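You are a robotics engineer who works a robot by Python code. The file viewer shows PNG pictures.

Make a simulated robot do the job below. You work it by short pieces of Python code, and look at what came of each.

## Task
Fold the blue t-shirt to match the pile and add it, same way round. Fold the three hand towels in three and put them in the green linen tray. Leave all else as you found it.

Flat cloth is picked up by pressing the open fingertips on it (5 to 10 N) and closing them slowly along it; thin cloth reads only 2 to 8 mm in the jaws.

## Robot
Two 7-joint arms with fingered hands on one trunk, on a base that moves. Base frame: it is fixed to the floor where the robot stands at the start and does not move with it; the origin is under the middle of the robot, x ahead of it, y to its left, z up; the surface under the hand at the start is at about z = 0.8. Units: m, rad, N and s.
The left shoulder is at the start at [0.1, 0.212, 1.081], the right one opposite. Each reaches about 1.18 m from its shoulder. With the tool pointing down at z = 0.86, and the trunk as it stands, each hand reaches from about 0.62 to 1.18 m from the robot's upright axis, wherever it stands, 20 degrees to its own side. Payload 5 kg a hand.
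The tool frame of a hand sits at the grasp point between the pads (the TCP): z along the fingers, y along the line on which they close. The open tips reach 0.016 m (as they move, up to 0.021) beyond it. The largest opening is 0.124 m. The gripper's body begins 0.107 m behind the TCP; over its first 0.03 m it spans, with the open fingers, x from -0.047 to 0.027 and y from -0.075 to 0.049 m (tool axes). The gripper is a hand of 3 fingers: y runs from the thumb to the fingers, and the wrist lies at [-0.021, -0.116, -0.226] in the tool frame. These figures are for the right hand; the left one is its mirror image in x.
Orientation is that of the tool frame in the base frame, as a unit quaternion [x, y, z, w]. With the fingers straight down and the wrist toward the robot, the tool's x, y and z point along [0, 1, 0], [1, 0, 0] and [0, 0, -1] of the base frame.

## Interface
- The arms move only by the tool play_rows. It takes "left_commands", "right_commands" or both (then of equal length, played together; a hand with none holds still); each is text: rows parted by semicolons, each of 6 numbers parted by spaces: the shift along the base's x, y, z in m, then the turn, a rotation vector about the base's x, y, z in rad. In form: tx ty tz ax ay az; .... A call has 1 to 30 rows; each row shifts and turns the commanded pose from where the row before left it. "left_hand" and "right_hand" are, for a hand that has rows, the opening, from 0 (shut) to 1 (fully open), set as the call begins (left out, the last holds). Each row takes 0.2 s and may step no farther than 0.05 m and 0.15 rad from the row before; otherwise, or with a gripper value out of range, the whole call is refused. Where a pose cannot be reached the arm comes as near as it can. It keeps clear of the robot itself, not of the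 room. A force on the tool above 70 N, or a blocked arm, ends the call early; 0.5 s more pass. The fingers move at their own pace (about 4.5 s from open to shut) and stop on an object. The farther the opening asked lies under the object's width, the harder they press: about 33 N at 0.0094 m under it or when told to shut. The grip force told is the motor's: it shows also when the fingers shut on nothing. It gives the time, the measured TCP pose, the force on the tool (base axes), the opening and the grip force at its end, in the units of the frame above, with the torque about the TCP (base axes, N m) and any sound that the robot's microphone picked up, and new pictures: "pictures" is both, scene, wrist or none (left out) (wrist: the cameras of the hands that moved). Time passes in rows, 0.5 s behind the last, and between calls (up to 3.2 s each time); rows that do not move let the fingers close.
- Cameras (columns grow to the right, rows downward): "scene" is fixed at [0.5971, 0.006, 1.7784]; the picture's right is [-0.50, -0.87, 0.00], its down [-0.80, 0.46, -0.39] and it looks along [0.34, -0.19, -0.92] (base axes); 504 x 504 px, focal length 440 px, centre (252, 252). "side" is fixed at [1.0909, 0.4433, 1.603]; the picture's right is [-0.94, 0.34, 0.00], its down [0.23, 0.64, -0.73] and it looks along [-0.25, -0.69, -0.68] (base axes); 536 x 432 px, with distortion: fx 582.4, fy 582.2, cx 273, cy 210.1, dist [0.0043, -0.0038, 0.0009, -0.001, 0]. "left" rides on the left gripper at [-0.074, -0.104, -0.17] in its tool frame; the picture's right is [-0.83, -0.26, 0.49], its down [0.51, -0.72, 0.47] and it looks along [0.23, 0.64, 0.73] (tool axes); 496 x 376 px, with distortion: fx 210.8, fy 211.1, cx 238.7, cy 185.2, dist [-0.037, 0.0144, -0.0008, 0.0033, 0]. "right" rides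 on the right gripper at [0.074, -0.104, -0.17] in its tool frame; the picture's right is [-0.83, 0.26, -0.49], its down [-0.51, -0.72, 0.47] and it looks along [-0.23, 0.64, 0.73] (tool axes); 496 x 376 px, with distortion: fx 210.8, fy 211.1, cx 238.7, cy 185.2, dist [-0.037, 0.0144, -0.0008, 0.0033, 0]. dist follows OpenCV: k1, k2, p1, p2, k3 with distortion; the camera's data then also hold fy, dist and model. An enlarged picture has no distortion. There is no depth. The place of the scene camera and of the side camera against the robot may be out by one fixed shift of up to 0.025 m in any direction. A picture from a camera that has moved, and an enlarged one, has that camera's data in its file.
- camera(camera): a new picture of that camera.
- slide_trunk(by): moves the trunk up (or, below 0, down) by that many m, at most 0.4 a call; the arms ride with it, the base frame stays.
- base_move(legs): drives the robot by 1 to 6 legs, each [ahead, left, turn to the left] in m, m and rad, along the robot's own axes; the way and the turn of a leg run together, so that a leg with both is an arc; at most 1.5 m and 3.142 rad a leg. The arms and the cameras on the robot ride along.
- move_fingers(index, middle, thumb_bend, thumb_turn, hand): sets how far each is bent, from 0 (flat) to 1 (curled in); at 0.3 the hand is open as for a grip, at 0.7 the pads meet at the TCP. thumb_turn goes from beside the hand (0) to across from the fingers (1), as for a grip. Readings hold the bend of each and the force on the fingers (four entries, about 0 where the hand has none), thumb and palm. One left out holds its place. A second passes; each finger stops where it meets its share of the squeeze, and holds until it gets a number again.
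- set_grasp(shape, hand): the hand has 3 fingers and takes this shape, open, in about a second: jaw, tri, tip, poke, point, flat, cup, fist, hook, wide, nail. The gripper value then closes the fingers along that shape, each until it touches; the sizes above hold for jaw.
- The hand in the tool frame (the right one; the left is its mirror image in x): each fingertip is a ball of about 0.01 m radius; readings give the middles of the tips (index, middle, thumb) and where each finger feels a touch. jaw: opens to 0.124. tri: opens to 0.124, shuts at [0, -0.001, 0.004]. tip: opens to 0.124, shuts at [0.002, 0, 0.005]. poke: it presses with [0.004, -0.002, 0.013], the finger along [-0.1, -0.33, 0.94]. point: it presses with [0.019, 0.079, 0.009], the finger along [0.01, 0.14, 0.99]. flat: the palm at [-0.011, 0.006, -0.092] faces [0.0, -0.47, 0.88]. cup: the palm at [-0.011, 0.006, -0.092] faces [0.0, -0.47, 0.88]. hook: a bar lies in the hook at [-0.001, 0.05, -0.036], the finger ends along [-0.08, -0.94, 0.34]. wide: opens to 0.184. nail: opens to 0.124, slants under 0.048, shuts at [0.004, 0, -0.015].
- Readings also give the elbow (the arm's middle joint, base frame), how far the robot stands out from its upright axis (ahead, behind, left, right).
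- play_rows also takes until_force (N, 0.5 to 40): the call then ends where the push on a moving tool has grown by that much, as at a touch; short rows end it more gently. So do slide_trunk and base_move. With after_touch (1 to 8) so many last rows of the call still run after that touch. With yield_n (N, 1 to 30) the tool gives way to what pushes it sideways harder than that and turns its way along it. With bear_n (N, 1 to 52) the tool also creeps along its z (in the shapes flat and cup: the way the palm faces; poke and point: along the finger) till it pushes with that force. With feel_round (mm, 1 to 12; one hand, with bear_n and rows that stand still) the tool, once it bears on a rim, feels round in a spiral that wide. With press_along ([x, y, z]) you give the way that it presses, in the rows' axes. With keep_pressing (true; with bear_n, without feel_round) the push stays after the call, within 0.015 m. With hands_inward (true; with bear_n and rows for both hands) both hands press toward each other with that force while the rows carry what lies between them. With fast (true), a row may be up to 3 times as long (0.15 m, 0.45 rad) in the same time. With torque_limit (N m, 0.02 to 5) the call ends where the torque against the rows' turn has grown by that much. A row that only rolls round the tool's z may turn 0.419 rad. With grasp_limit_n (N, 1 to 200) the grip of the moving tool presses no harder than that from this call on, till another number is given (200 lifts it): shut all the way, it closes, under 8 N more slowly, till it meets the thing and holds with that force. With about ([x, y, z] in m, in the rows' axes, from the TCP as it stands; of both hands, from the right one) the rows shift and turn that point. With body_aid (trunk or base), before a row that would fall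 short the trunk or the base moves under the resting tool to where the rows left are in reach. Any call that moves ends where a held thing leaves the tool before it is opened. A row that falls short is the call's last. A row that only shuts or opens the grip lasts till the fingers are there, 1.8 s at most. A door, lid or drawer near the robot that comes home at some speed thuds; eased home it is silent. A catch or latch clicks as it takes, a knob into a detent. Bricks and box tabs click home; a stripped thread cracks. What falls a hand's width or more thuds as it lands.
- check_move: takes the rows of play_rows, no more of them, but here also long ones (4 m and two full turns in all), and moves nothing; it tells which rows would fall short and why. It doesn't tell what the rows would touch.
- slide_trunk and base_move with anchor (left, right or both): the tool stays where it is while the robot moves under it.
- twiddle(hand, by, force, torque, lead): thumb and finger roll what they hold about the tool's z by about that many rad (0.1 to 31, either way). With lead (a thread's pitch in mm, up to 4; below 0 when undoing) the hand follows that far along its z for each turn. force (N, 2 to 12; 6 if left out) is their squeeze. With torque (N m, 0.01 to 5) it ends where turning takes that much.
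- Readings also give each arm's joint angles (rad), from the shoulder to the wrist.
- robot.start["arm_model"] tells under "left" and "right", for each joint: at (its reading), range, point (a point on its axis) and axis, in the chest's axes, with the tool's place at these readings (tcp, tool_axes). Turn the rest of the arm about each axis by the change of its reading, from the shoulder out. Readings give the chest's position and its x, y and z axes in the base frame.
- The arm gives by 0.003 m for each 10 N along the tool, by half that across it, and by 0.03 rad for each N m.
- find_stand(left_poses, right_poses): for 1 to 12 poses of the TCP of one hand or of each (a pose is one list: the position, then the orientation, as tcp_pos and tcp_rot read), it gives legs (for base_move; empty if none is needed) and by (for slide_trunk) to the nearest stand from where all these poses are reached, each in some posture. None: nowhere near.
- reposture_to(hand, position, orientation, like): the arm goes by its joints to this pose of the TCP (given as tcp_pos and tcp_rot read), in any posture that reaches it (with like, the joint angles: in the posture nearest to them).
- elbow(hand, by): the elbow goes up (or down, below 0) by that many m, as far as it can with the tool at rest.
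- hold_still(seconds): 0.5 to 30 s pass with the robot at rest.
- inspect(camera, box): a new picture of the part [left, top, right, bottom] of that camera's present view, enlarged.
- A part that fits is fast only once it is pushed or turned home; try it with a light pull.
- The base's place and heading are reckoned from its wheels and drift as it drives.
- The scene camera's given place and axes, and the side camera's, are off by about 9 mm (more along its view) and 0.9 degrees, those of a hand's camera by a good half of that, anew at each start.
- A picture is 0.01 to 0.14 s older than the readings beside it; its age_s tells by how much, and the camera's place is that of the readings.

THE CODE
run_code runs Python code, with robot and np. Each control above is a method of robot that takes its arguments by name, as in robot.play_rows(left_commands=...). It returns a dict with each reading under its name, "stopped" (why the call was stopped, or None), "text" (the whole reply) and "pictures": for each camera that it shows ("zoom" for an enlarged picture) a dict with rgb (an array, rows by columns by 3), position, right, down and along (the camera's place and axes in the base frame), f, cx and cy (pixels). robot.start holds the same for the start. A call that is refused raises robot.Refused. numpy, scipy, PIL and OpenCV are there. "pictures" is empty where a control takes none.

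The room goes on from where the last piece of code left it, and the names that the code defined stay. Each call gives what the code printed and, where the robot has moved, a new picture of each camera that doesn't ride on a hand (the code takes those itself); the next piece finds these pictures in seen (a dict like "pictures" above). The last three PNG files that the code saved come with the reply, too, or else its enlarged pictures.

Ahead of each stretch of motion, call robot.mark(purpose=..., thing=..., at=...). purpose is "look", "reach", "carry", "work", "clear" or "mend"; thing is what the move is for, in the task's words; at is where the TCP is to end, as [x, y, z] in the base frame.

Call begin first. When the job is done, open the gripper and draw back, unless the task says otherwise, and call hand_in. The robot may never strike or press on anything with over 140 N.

Request:
begin()

```text
The code runs in /workdir/runs/start0.
time_s: 0.0
left_tcp_pos: [0.6809, 0.2403, 0.9647]
left_tcp_rot: [0.709, 0.705, -0.004, -0.002]
left_ft_force: [0.0, 0.0, 0.0]
left_torque: [0.0, 0.0, 0.0]
left_grip_width: 0.1239
left_grasp_force: 0.0
left_shape: jaw
left_bend: [0.3, 0.3, 0.3, 0.97]
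left_finger forces: [0.0, 0.0, 0.1, 0.0, 0.0, 0.0]
left_fingertips: [[-0.009, 0.0717, 0.0042], [0.0161, 0.0722, 0.0044], [0.0005, -0.0715, 0.0019]]
left_joint angles: [1.778, 1.002, -0.784, 2.199, 1.063, -1.702, 0.942]
left_elbow: [0.3652, 0.6009, 0.9891]
right_tcp_pos: [0.6619, -0.3508, 1.0039]
right_tcp_rot: [0.706, 0.708, 0.004, -0.001]
right_ft_force: [0.0, 0.0, 0.0]
right_torque: [0.0, 0.0, 0.0]
right_grip_width: 0.1239
right_grasp_force: 0.0
right_shape: jaw
right_bend: [0.3, 0.3, 0.3, 0.97]
right_finger forces: [0.0, 0.1, 0.0, 0.0, 0.0, 0.1]
right_fingertips: [[0.0092, 0.0705, 0.004], [-0.0153, 0.072, 0.0052], [-0.0001, -0.0711, 0.0017]]
right_joint angles: [1.581, 1.145, -0.449, 2.164, -1.972, 1.693, -2.414]
right_elbow: [0.2911, -0.6411, 0.9831]
trunk travel left (down, up): [-0.27, 0.294]
robot x, y, heading: [0.0025, 0.002, -0.0]
stands out: [0.78, 0.3, 0.7, 0.74]
chest position: [0.0838, -0.0, 1.0935]
chest axes: [[0.8049, 0.0, -0.5935], [0.0, 1.0, 0.0], [0.5935, 0.0, 0.8049]]
at 0 s; pictures: scene, side
```

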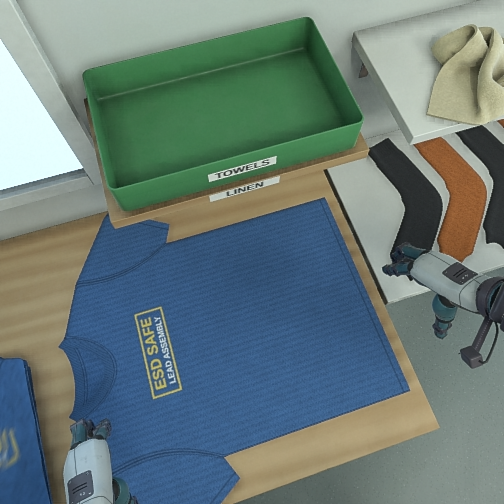

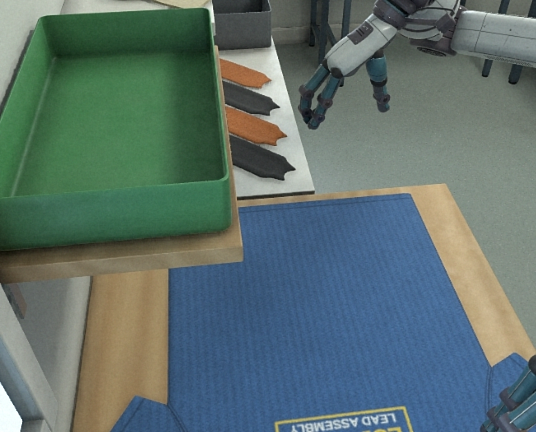

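```python
import numpy as np, cv2
from PIL import Image
print(robot.start.keys())
print(robot.start['text'])
print(robot.start['arm_model'])
def show(p,name,scale=2):
    im=Image.fromarray(p['rgb'])
    if scale!=1: im=im.resize((int(im.width*scale),int(im.height*scale)),Image.LANCZOS)
    im.save(name)
L=robot.camera(camera='left'); R=robot.camera(camera='right')
print(L['text'])
print({k:v for k,v in L['pictures']['left'].items() if k!='rgb'})
show(L['pictures']['left'],'l.png'); show(R['pictures']['right'],'r.png')
show(robot.start['pictures']['scene'],'s.png')
```

```text
dict_keys(['stopped', 'text', 'time_s', 'left_tcp_pos', 'left_tcp_rot', 'left_ft_force', 'left_torque', 'left_grip_width', 'left_grasp_force', 'left_shape', 'left_bend', 'left_finger forces', 'left_fingertips', 'left_joint angles', 'left_elbow', 'right_tcp_pos', 'right_tcp_rot', 'right_ft_force', 'right_torque', 'right_grip_width', 'right_grasp_force', 'right_shape', 'right_bend', 'right_finger forces', 'right_fingertips', 'right_joint angles', 'right_elbow', 'trunk travel left (down, up)', 'robot x, y, heading', 'stands out', 'chest position', 'chest axes', 'pictures', 'arm_model'])
time_s: 0.0
left_tcp_pos: [0.6809, 0.2403, 0.9647]
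left_tcp_rot: [0.709, 0.705, -0.004, -0.002]
left_ft_force: [0.0, 0.0, 0.0]
left_torque: [0.0, 0.0, 0.0]
left_grip_width: 0.1239
left_grasp_force: 0.0
left_shape: jaw
left_bend: [0.3, 0.3, 0.3, 0.97]
left_finger forces: [0.0, 0.0, 0.1, 0.0, 0.0, 0.0]
left_fingertips: [[-0.009, 0.0717, 0.0042], [0.0161, 0.0722, 0.0044], [0.0005, -0.0715, 0.0019]]
left_joint angles: [1.778, 1.002, -0.784, 2.199, 1.063, -1.702, 0.942]
left_elbow: [0.3652, 0.6009, 0.9891]
right_tcp_pos: [0.6619, -0.3508, 1.0039]
right_tcp_rot: [0.706, 0.708, 0.004, -0.001]
right_ft_force: [0.0, 0.0, 0.0]
right_torque: [0.0, 0.0, 0.0]
right_grip_width: 0.1239
right_grasp_force: 0.0
right_shape: jaw
right_bend: [0.3, 0.3, 0.3, 0.97]
right_finger forces: [0.0, 0.1, 0.0, 0.0, 0.0, 0.1]
right_fingertips: [[0.0092, 0.0705, 0.004], [-0.0153, 0.072, 0.0052], [-0.0001, -0.0711, 0.0017]]
right_joint angles: [1.581, 1.145, -0.449, 2.164, -1.972, 1.693, -2.414]
right_elbow: [0.2911, -0.6411, 0.9831]
trunk travel left (down, up): [-0.27, 0.294]
robot x, y, heading: [0.0025, 0.002, -0.0]
stands out: [0.78, 0.3, 0.7, 0.74]
chest position: [0.0838, -0.0, 1.0935]
chest axes: [[0.8049, 0.0, -0.5935], [0.0, 1.0, 0.0], [0.5935, 0.0, 0.8049]]
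{'left': {'at': [1.77919, 1.00182, -0.78383, 2.19946, 1.06273, -1.701, 0.94265], 'range': [[-1.15192, 2.96706], [-0.40143, 2.56563], [-2.56563, 2.56563], [0.03491, 2.51327], [-2.86234, 2.86234], [-2.00713, 2.00713], [-3.00197, 3.00197]], 'point': [[0.02, 0.1279, 0.0], [0.02, 0.2117, 0.0], [0.0957, 0.3326, 0.016], [0.2878, 0.6011, 0.0826], [0.3183, 0.504, 0.1871], [0.3309, 0.2629, 0.3656], [0.3835, 0.2626, 0.3494]], 'axis': [[0.0, -1.0, 0.0], [-0.2069, 0.0, 0.9784], [-0.5272, -0.8424, -0.1115], [0.7297, -0.3816, -0.5673], [-0.0421, 0.8031, -0.5944], [-0.2412, -0.5855, -0.774], [-0.9559, 0.0056, 0.2937]], 'slides': [False, False, False, False, False, False, False], 'tcp': [0.5569, 0.2402, 0.2508], 'tool_axes': [[0.0061, 1.0, 0.0009], [0.8098, -0.0055, 0.5866], [0.5866, -0.0028, -0.8099]]}, 'right': {'at': [1.58057, 1.14424, -0.44855, 2.16421, -1.97222, 1.69349, -2.41362], 'range': [[-1.15192, 2.96706], [-0.40143, 2.56563], [-2.56563, 2.56563], [0.03491, 2.51327], [-2.86234, 2.86234], [-2.00713, 2.00713], [-3.00197, 3.00197]], 'point': [[0.02, -0.128, 0.0], [0.02, -0.2117, 0.0], [0.0794, -0.3424, 0.0006], [0.2318, -0.6408, 0.0344], [0.2644, -0.5714, 0.1584], [0.291, -0.3738, 0.383], [0.3438, -0.3735, 0.3675]], 'axis': [[0.0, -1.0, 0.0], [0.0098, 0.0, -1.0], [0.4137, -0.9104, 0.0041], [-0.8245, -0.3728, 0.4256], [0.0886, 0.6578, 0.748], [-0.1922, 0.7481, -0.6351], [0.9591, 0.0062, -0.2829]], 'slides': [False, False, False, False, False, False, False], 'tcp': [0.5182, -0.3508, 0.271], 'tool_axes': [[-0.0053, 1.0, 0.0041], [0.8032, 0.0018, 0.5958], [0.5957, 0.0065, -0.8031]]}}
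taken
{'position': array([0.5783, 0.1676, 1.136 ]), 'right': array([-0.2697, -0.8298, -0.4885]), 'down': array([-0.7229,  0.5097, -0.4665]), 'along': array([ 0.6362,  0.2273, -0.7373]), 'f': 210.8, 'cx': 238.7, 'cy': 185.2, 'fy': 211.1, 'dist': array([-0.037 ,  0.0144, -0.0008,  0.0033,  0.    ]), 'model': 'radial', 'age_s': 0.02}
at 0 s; pictures: l.png, r.png, s.png
```

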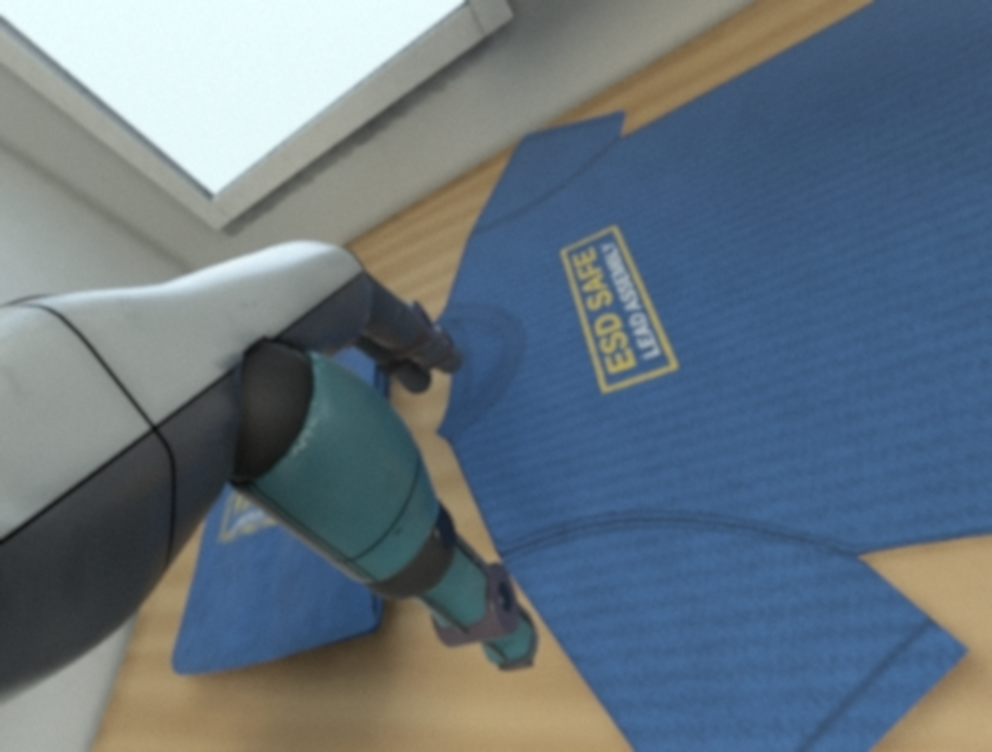

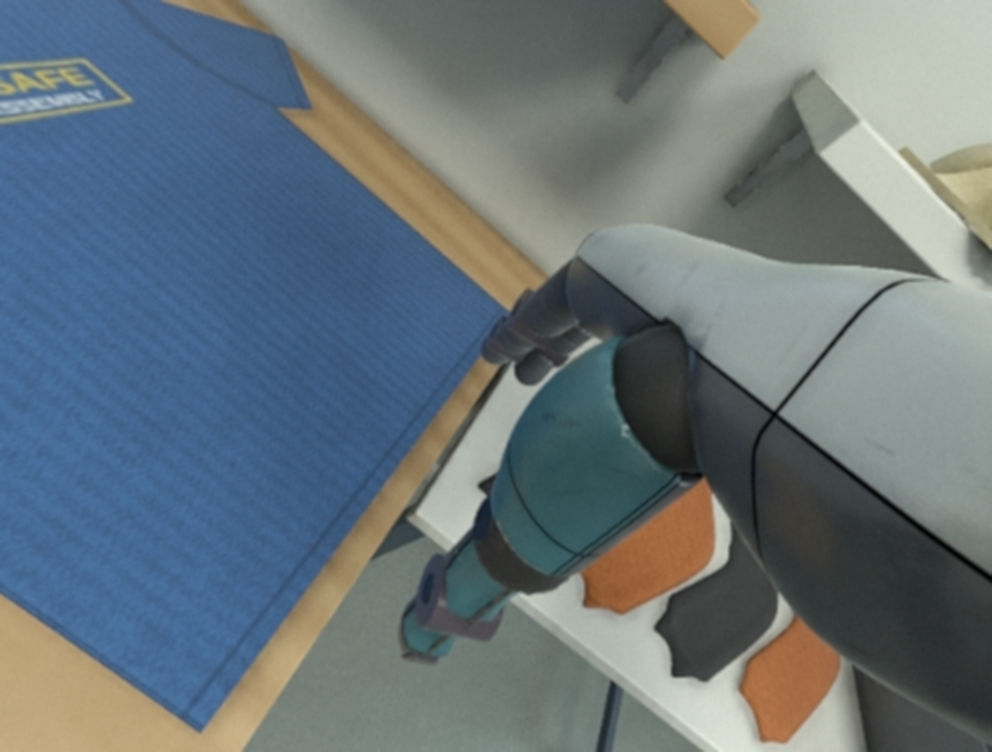

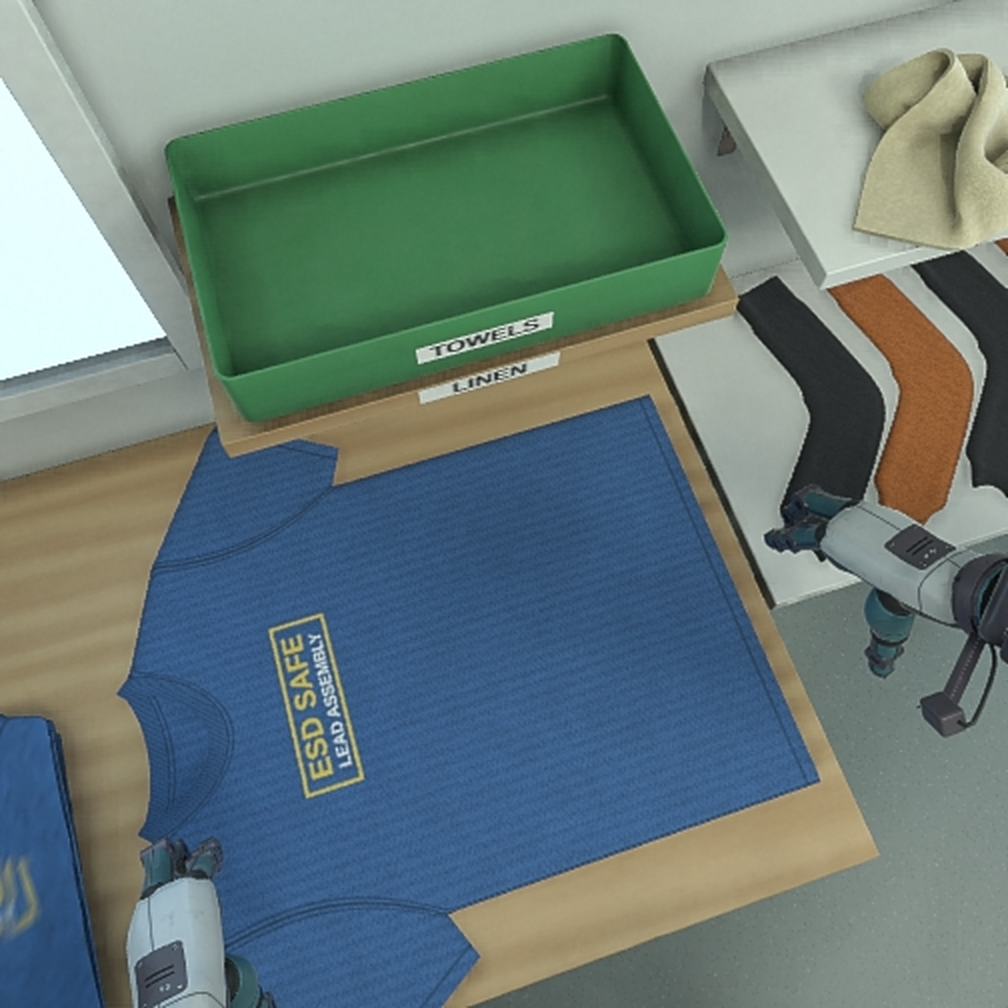

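```python
from scipy.spatial.transform import Rotation as Rot
def proj(p,P):
    P=np.asarray(P,float); d=P-np.asarray(p['position'])
    x=d@np.asarray(p['right']); y=d@np.asarray(p['down']); z=d@np.asarray(p['along'])
    z=np.where(z>1e-3,z,np.nan)
    x=x/z;y=y/z
    if p.get('dist') is not None:
        k1,k2,p1,p2,k3=p['dist']; r2=x*x+y*y
        s=1+k1*r2+k2*r2*r2+k3*r2**3
        x,y=x*s+2*p1*x*y+p2*(r2+2*x*x), y*s+p1*(r2+2*y*y)+2*p2*x*y
    return np.stack([p['cx']+p['f']*x,p['cy']+p.get('fy',p['f'])*y],-1)
def ray(p,uv):
    u,v=uv
    if p.get('dist') is not None:
        K=np.array([[p['f'],0,p['cx']],[0,p.get('fy',p['f']),p['cy']],[0,0,1]])
        x,y=cv2.undistortPoints(np.array([[[u,v]]],float),K,np.asarray(p['dist'],float))[0,0]
    else: x,y=(u-p['cx'])/p['f'],(v-p['cy'])/p['f']
    d=x*np.asarray(p['right'])+y*np.asarray(p['down'])+np.asarray(p['along'])
    return np.asarray(p['position'],float),d/np.linalg.norm(d)
def bp(p,uv,z):
    o,d=ray(p,uv); return o+d*(z-o[2])/d[2]
def tri(*obs):
    A=np.zeros((3,3));b=np.zeros(3);rs=[]
    for p,uv in obs:
        o,d=ray(p,uv);M=np.eye(3)-np.outer(d,d);A+=M;b+=M@o;rs.append((M,o))
    X=np.linalg.solve(A,b)
    return X.round(4),[round(float(np.linalg.norm(M@(X-o))),4) for M,o in rs]
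def ortho(p,z,xr,yr,res=0.0015,name=None,grid=0.1):
    # picture: up=+x, left=+y
    xs=np.arange(xr[1],xr[0],-res); ys=np.arange(yr[1],yr[0],-res)
    X,Y=np.meshgrid(xs,ys,indexing='ij')
    uv=proj(p,np.stack([X,Y,np.full_like(X,z)],-1))
    uv=np.nan_to_num(uv,nan=-100).astype(np.float32)
    im=cv2.remap(p['rgb'],uv[...,0],uv[...,1],cv2.INTER_CUBIC)
    if grid:
        im2=im.copy()
        for x in np.arange(np.ceil(xr[0]/grid)*grid,xr[1],grid):
            r=int(round((xr[1]-x)/res)); cv2.line(im2,(0,r),(im.shape[1],r),(255,255,255),1)
        for y in np.arange(np.ceil(yr[0]/grid)*grid,yr[1],grid):
            c=int(round((yr[1]-y)/res)); cv2.line(im2,(c,0),(c,im.shape[0]),(255,255,255),1)
        im=cv2.addWeighted(im,0.72,im2,0.28,0)
        for x in np.arange(np.ceil(xr[0]/grid)*grid,xr[1],grid):
            r=int(round((xr[1]-x)/res)); cv2.putText(im,'%.2f'%x,(2,r-2),0,0.4,(255,40,40),1)
        for y in np.arange(np.ceil(yr[0]/grid)*grid,yr[1],grid):
            c=int(round((yr[1]-y)/res)); cv2.putText(im,'%.2f'%y,(c+2,12),0,0.4,(255,40,40),1)
    if name: Image.fromarray(im).save(name)
    return im
S0=robot.start['pictures']['scene']; D0=robot.start['pictures']['side']; L0=L['pictures']['left']; R0=R['pictures']['right']
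print({k:v for k,v in S0.items() if k!='rgb'})
print({k:v for k,v in D0.items() if k!='rgb'})
ortho(S0,0.8,(0.2,1.5),(-0.9,0.8),name='o1.png')
ortho(L0,0.8,(0.2,1.5),(-0.7,1.0),name='o2.png')
ortho(R0,0.8,(0.2,1.5),(-1.1,0.6),name='o3.png')
```

```text
{'position': array([0.5971, 0.006 , 1.7784]), 'right': array([-0.4952, -0.8688,  0.    ]), 'down': array([-0.8016,  0.4568, -0.3857]), 'along': array([ 0.3351, -0.191 , -0.9226]), 'f': 439.7, 'cx': 252.0, 'cy': 252.0, 'age_s': 0.035}
{'position': array([1.0909, 0.4433, 1.603 ]), 'right': array([-0.9415,  0.3369,  0.    ]), 'down': array([ 0.2289,  0.6396, -0.7338]), 'along': array([-0.2473, -0.6909, -0.6793]), 'f': 582.4, 'cx': 273.0, 'cy': 210.1, 'fy': 582.2, 'dist': array([ 0.0043, -0.0038,  0.0009, -0.001 ,  0.    ]), 'model': 'radial', 'age_s': 0.027}
at 0 s; pictures: o1.png, o2.png, o3.png
```

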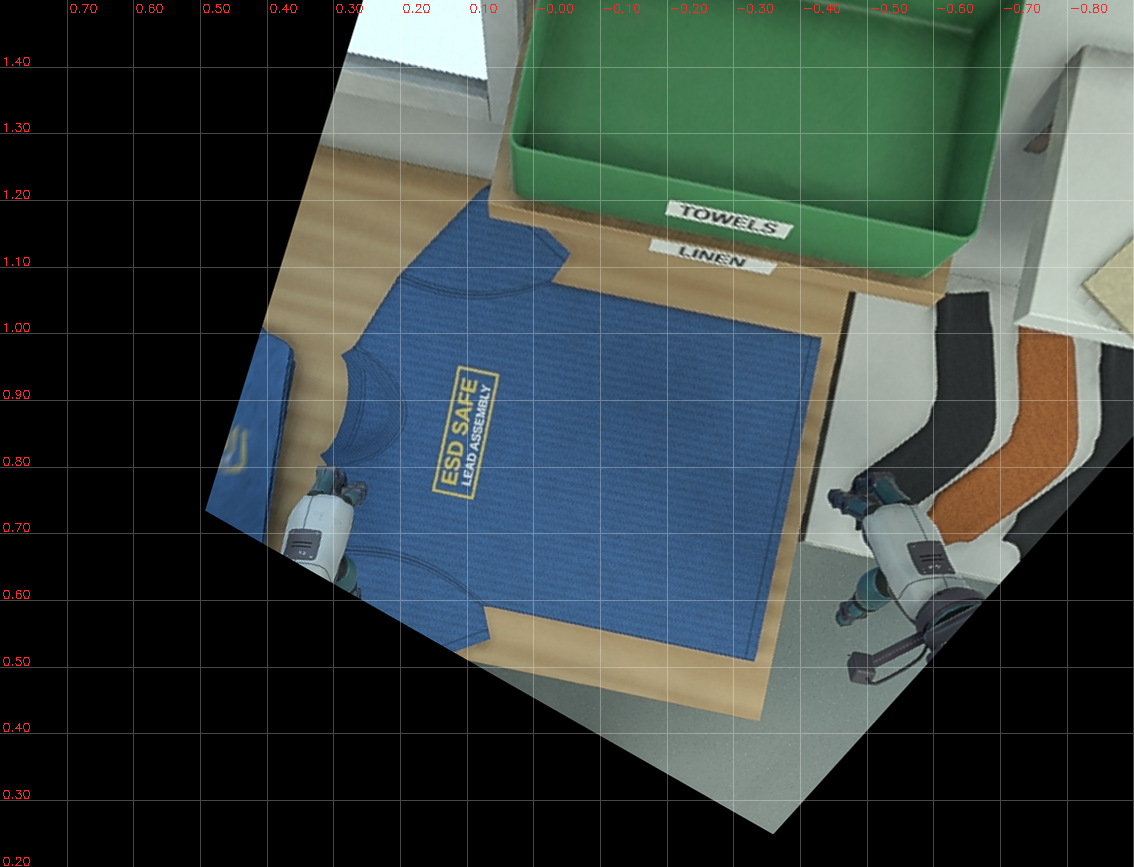

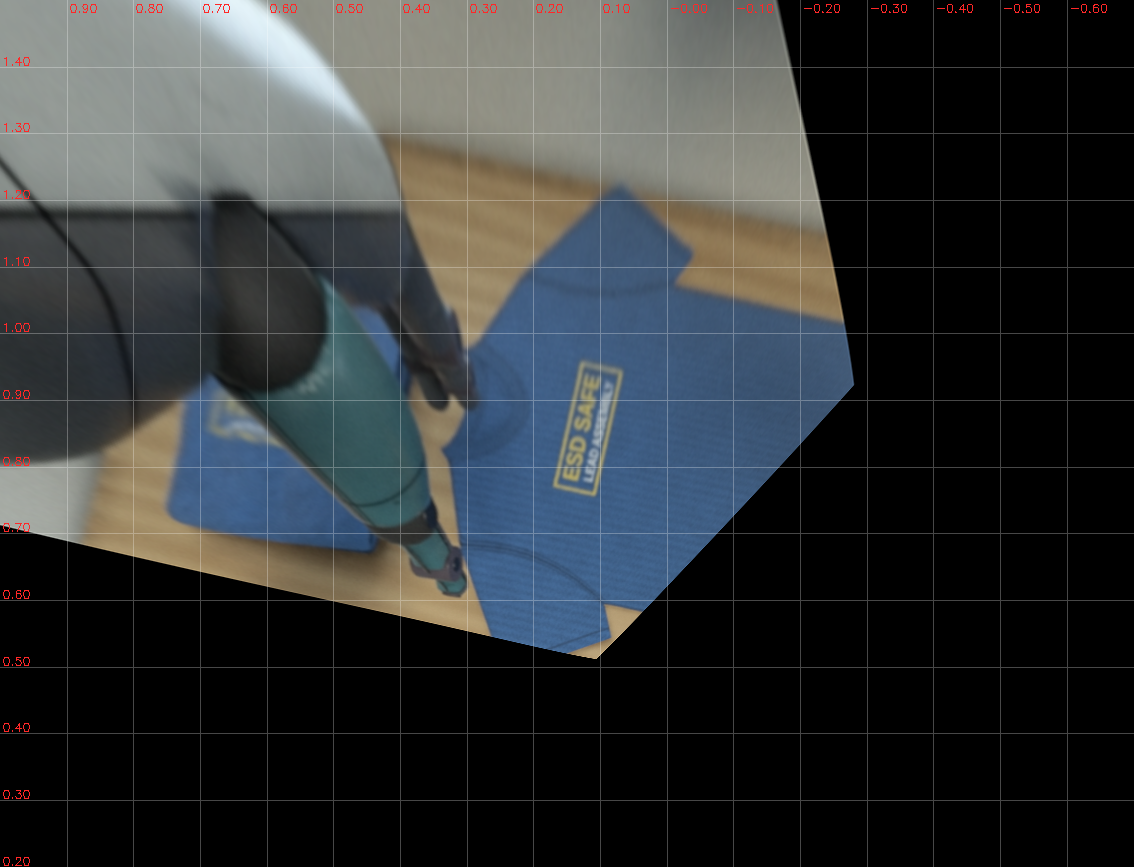

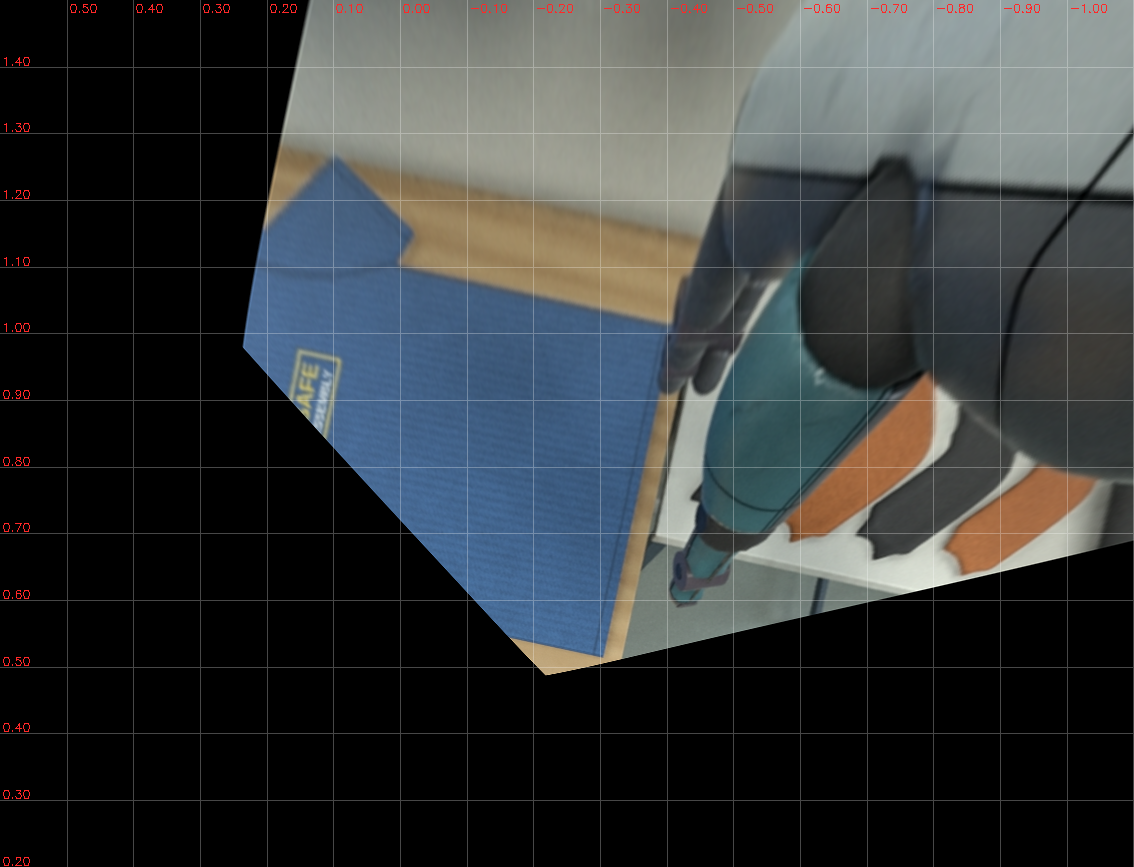

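```python
z1=robot.inspect(camera='scene',box=[380,0,504,140]); show(z1['pictures']['zoom'],'z1.png',1.5)
z2=robot.inspect(camera='side',box=[60,0,330,130]); show(z2['pictures']['zoom'],'z2.png',1.5)
z3=robot.inspect(camera='left',box=[60,190,240,370]); show(z3['pictures']['zoom'],'z3.png',1.5)
print(z1['pictures']['zoom']['rgb'].shape, {k:v for k,v in z1['pictures']['zoom'].items() if k!='rgb'})
```

```text
(504, 504, 3) {'position': array([0.5971, 0.006 , 1.7784]), 'right': array([-0.4952, -0.8688,  0.    ]), 'down': array([-0.8016,  0.4568, -0.3857]), 'along': array([ 0.3351, -0.191 , -0.9226]), 'f': 1583.0, 'cx': -403.2, 'cy': 907.2, 'age_s': 0.035}
at 0 s; pictures: z1.png, z2.png, z3.png
```

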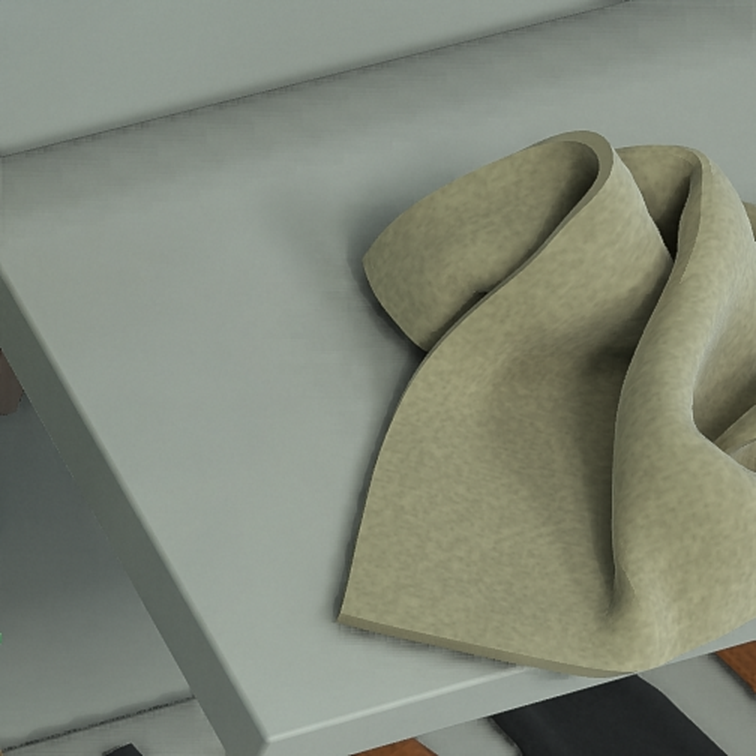

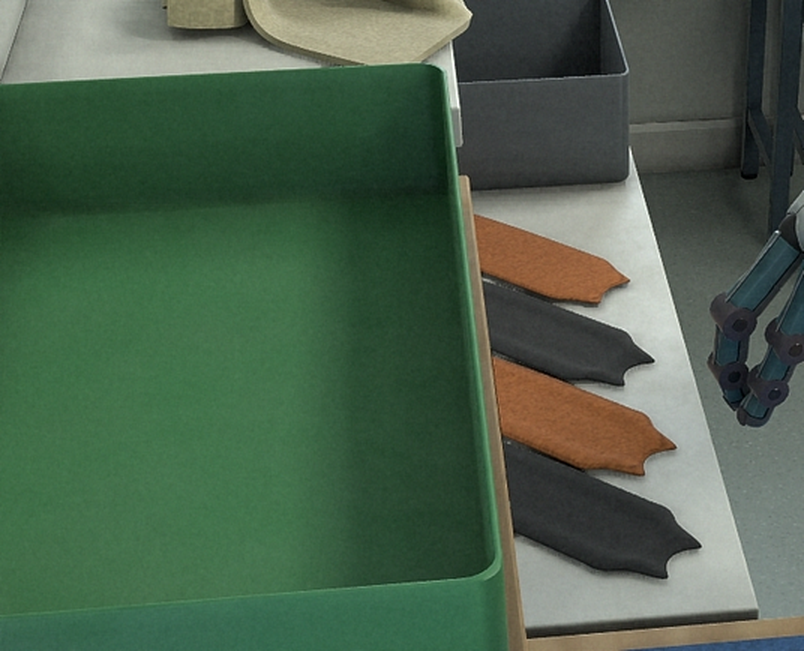

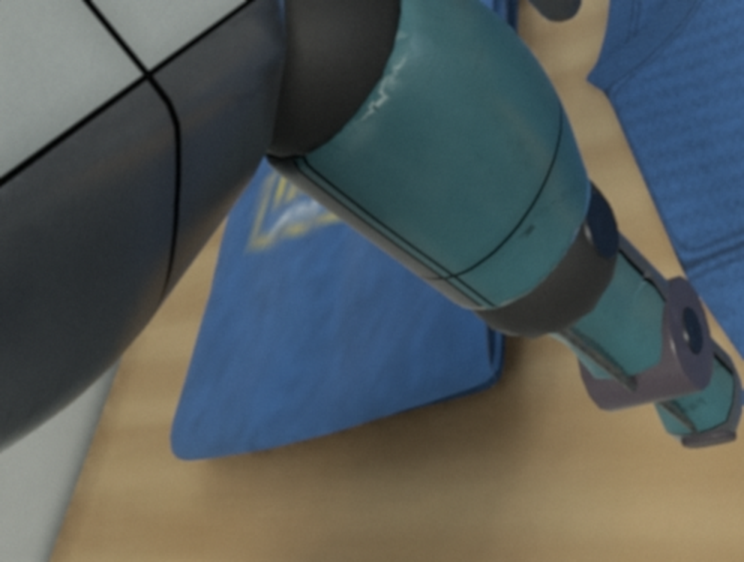

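```python
z1=robot.inspect(camera='side',box=[268,0,536,216]); show(z1['pictures']['zoom'],'z1.png',2)
z2=robot.inspect(camera='scene',box=[0,330,170,504]); show(z2['pictures']['zoom'],'z2.png',2)
z3=robot.inspect(camera='right',box=[300,0,496,376]); show(z3['pictures']['zoom'],'z3.png',2)
```

```text
at 0 s; pictures: z1.png, z2.png, z3.png
```

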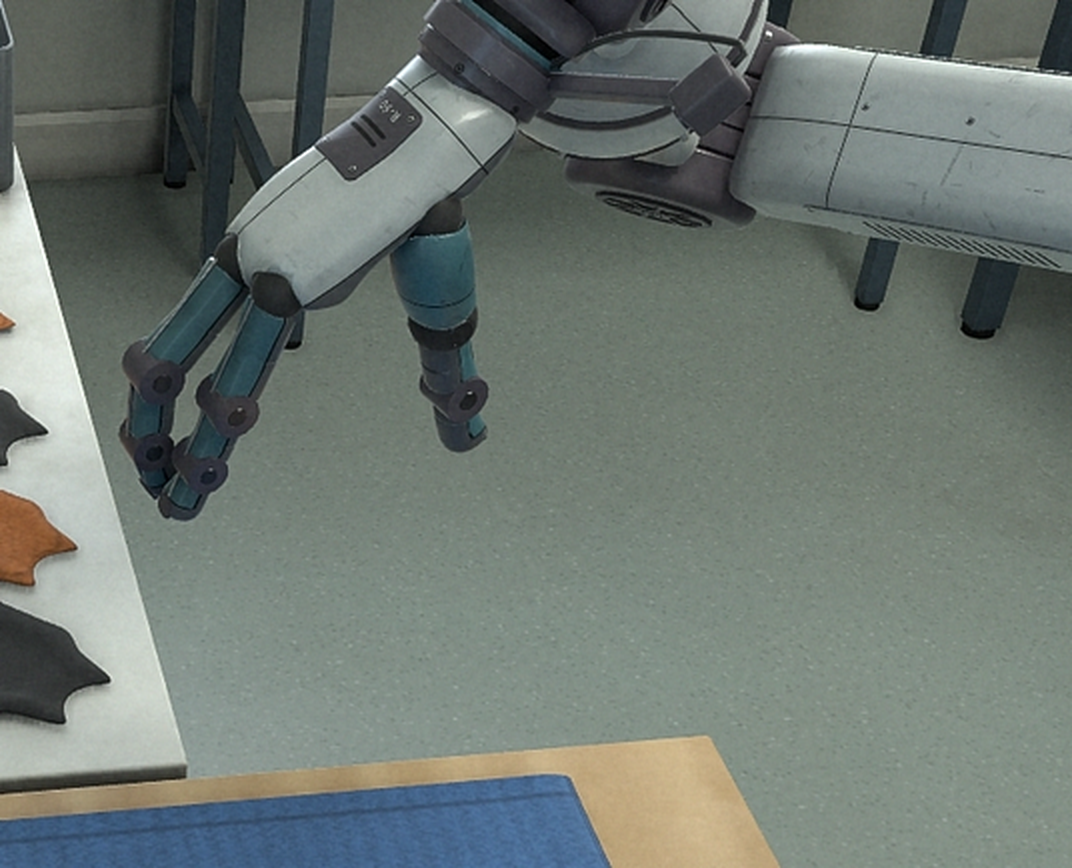

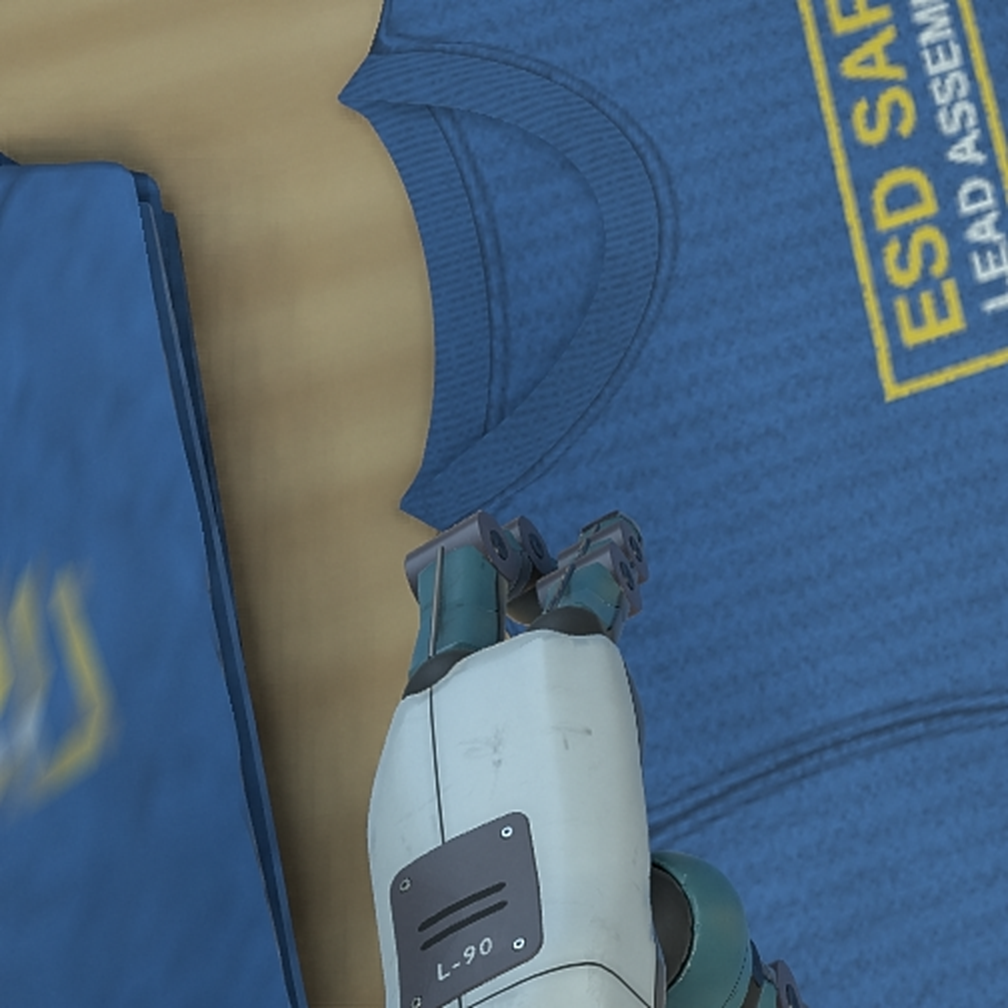

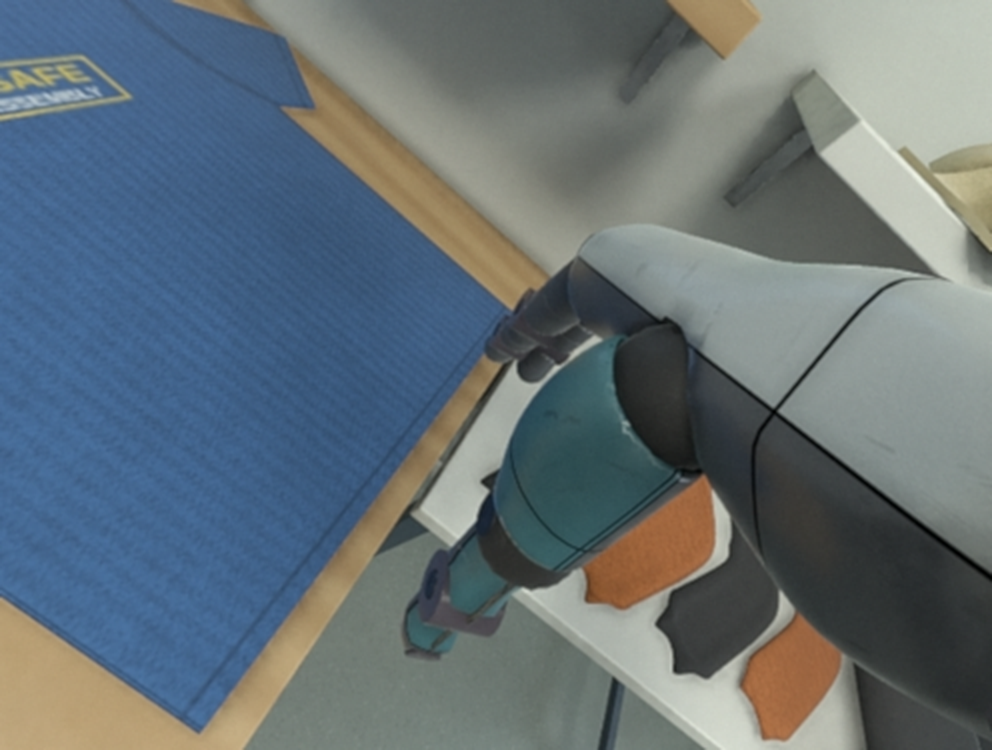

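```python
def hires(cam,n=3,name=None,box=None):
    """stitch enlarged tiles into one undistorted sharp picture"""
    base=robot.camera(camera=cam)['pictures'][cam]
    H,W=base['rgb'].shape[:2]
    if box is None: box=[0,0,W,H]
    l,t,r,b=box
    out=dict(position=base['position'],right=base['right'],down=base['down'],along=base['along'],f=base['f']*n,cx=(base['cx']-l)*n,cy=(base['cy']-t)*n)
    w,h=int((r-l)*n),int((b-t)*n)
    img=np.zeros((h,w,3),np.uint8)
    U,V=np.meshgrid(np.arange(w),np.arange(h))
    x=(U-out['cx'])/out['f'];y=(V-out['cy'])/out['f']
    tw,th=W/n,H/n
    nx=int(np.ceil((r-l)/tw*1.04-0.041)); ny=int(np.ceil((b-t)/th*1.04-0.041))
    for i in range(nx):
        for j in range(ny):
            x0=l+(r-l-tw)*(i/(nx-1) if nx>1 else 0.5); y0=t+(b-t-th)*(j/(ny-1) if ny>1 else 0.5)
            x0=min(max(x0,0),W-tw); y0=min(max(y0,0),H-th)
            z=robot.inspect(camera=cam,box=[int(x0),int(y0),int(x0+tw),int(y0+th)])['pictures']['zoom']
            # general homography in case axes differ
            d=x[...,None]*np.asarray(out['right'])+y[...,None]*np.asarray(out['down'])+np.asarray(out['along'])
            uv=proj(z,d+np.asarray(z['position'])).astype(np.float32)
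            zh,zw=z['rgb'].shape[:2]
            m=(uv[...,0]>=0)&(uv[...,0]<=zw-1)&(uv[...,1]>=0)&(uv[...,1]<=zh-1)
            wi=cv2.remap(z['rgb'],uv[...,0],uv[...,1],cv2.INTER_CUBIC,borderMode=cv2.BORDER_REPLICATE)
            img[m]=wi[m]
    out['rgb']=img
    if name: Image.fromarray(img).save(name)
    return out
import time
t=time.time()
SH0=hires('scene',2.5,'sh.png'); DH0=hires('side',2.5,'dh.png')
print(time.time()-t)
```

```text
15.301239967346191
at 0 s; pictures: sh.png, dh.png
```

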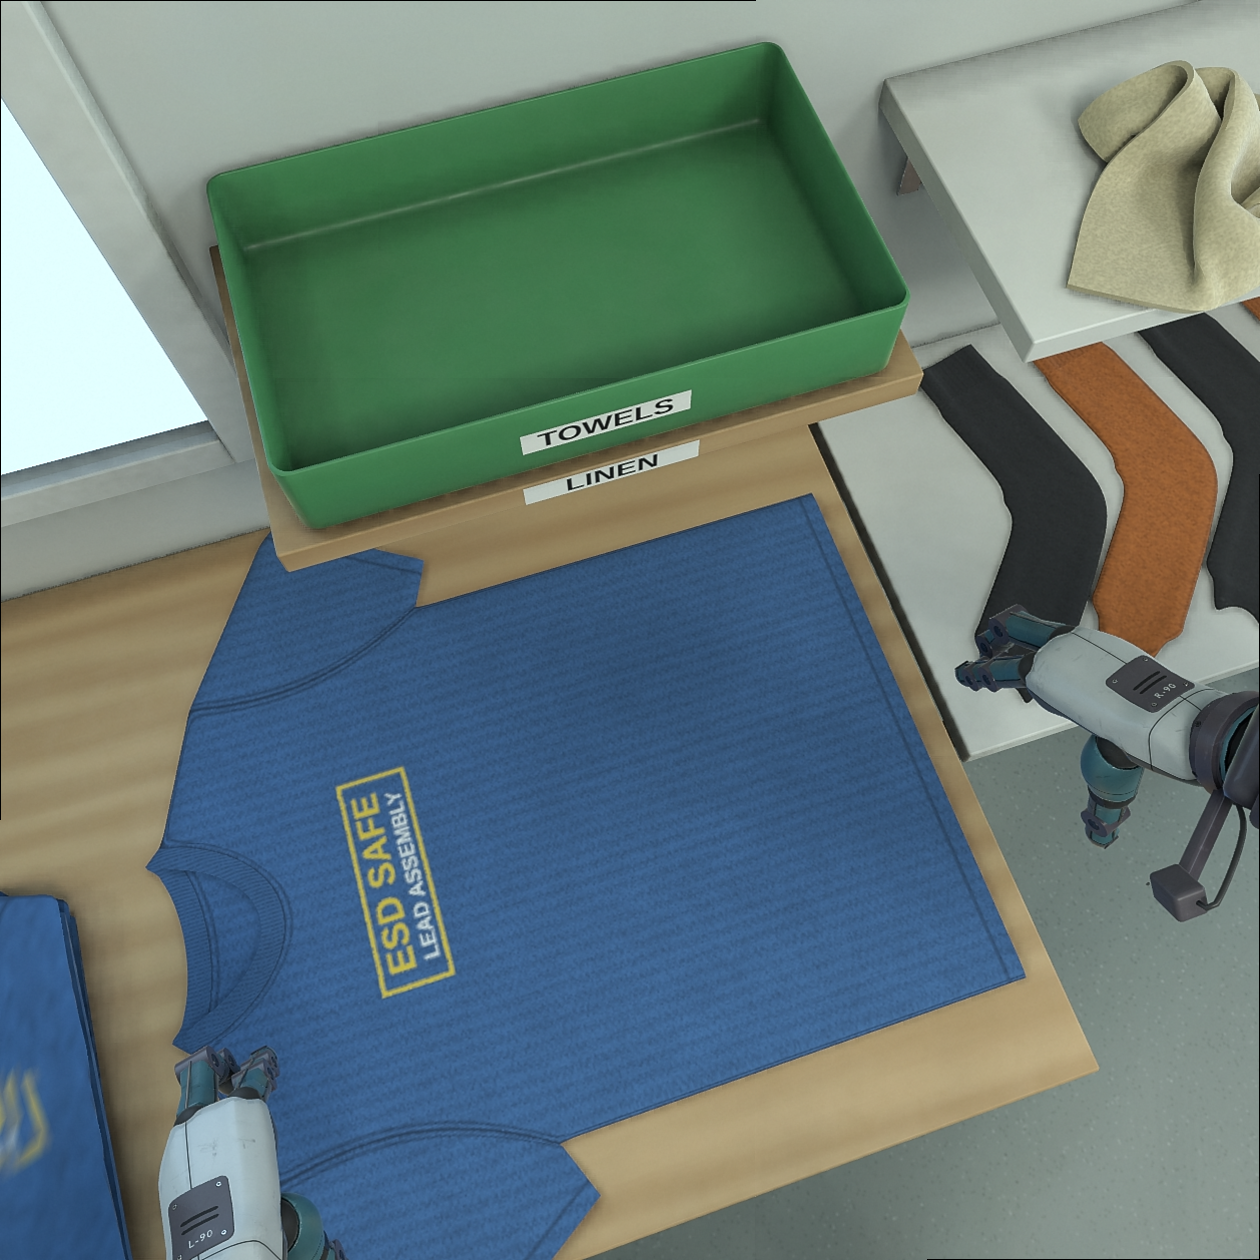

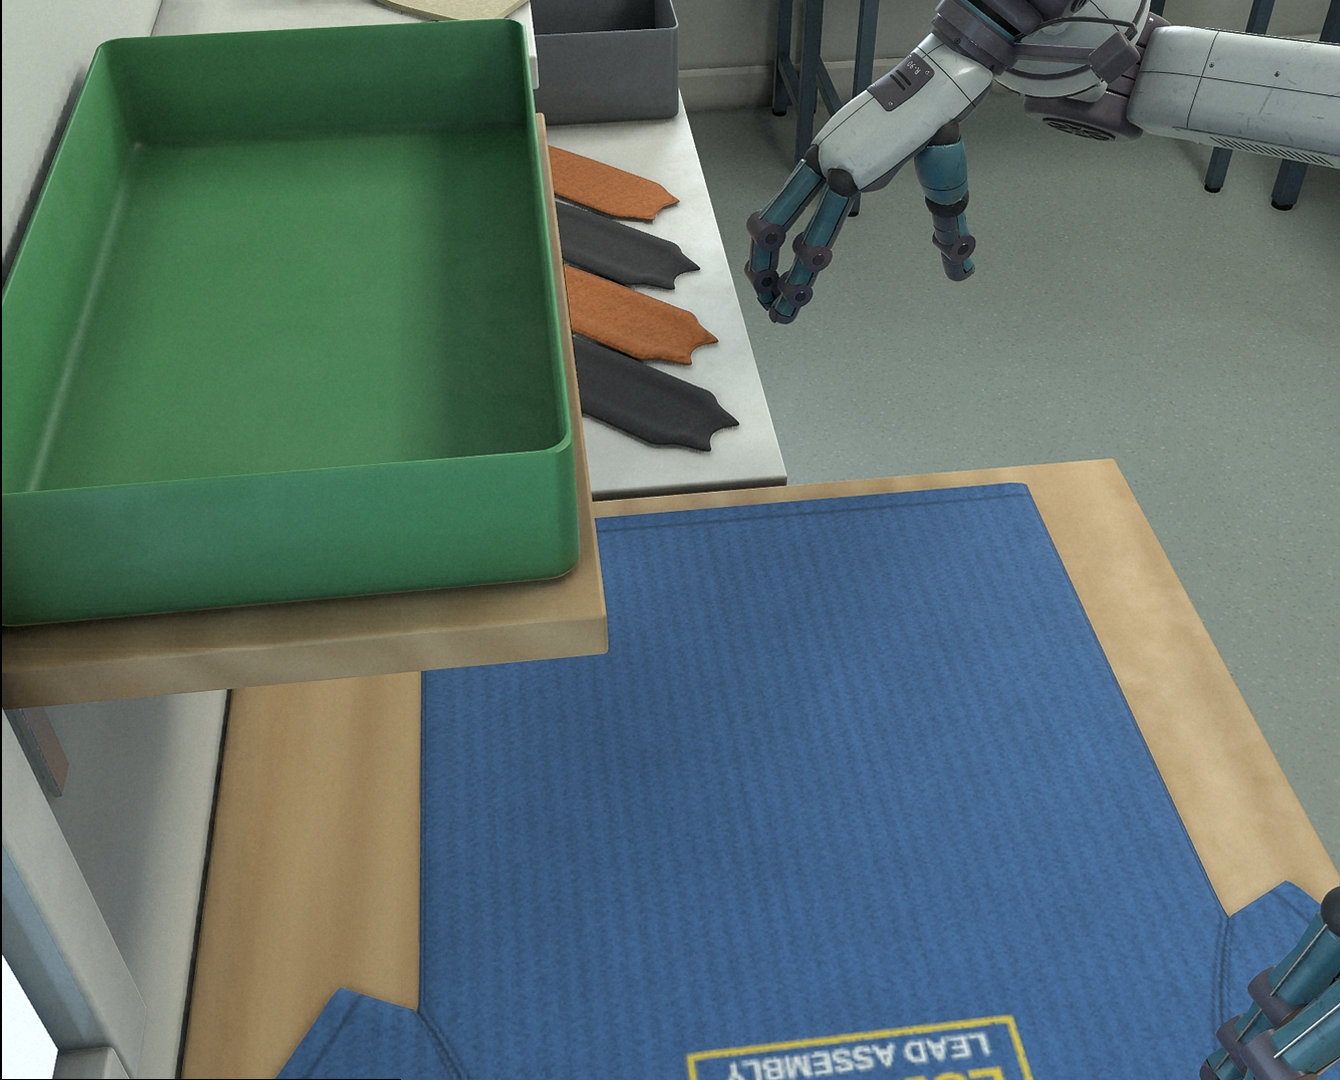

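```python
pts={'shelf FL top':((277,552),(606,615)),'shelf FL bot':((289,571),(608,652)),'shelf FR top':((922,373),(542,114)),
'tray rim FL':((280,470),(566,447)),'tray rim FR':((906,300),(521,20)),'tray rim BR':((775,43),(101,42)),
'table FR':((1099,1069),(1114,459)),'hem near':((1025,977),(1026,484)),'armpit far':((417,606),(419,1010)),'armpit near':((563,1142),(1228,917)),
'print c1':((403,767),(688,1055)),'print c2':((455,974),(1013,1016)),'sleeve far lo':((423,561),(340,988)),'sleeve near lo':((600,1195),(1287,881)),
'white table corner':((968,756),(786,478))}
for k,(a,b) in pts.items(): print(k,*tri((SH0,a),(DH0,b)))
```

```text
shelf FL top [0.9778 0.0421 1.165 ] [0.0034, 0.0034]
shelf FL bot [0.9769 0.0416 1.1409] [0.0043, 0.0043]
shelf FR top [ 0.8863 -0.3838  1.1686] [0.003, 0.003]
tray rim FL [0.9829 0.0158 1.2356] [0.004, 0.004]
tray rim FR [ 0.9007 -0.3604  1.2413] [0.0031, 0.0031]
tray rim BR [ 1.1312 -0.4138  1.2378] [0.0059, 0.0059]
table FR [ 0.415  -0.3411  0.7881] [0.0023, 0.0023]
hem near [ 0.506  -0.332   0.7929] [0.001, 0.001]
armpit far [ 1.0879 -0.0317  0.7842] [0.0034, 0.0034]
armpit near [0.5886 0.0749 0.7832] [0.0018, 0.0018]
print c1 [0.9444 0.0506 0.7854] [0.0026, 0.0026]
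print c2 [0.7523 0.0917 0.786 ] [0.0002, 0.0002]
sleeve far lo [ 1.1293 -0.0589  0.7879] [0.0049, 0.0049]
sleeve near lo [0.5398 0.0672 0.7882] [0.002, 0.002]
white table corner [ 0.6909 -0.4101  0.7887] [0.0009, 0.0009]
at 0 s; pictures: none, as the robot has not moved
```

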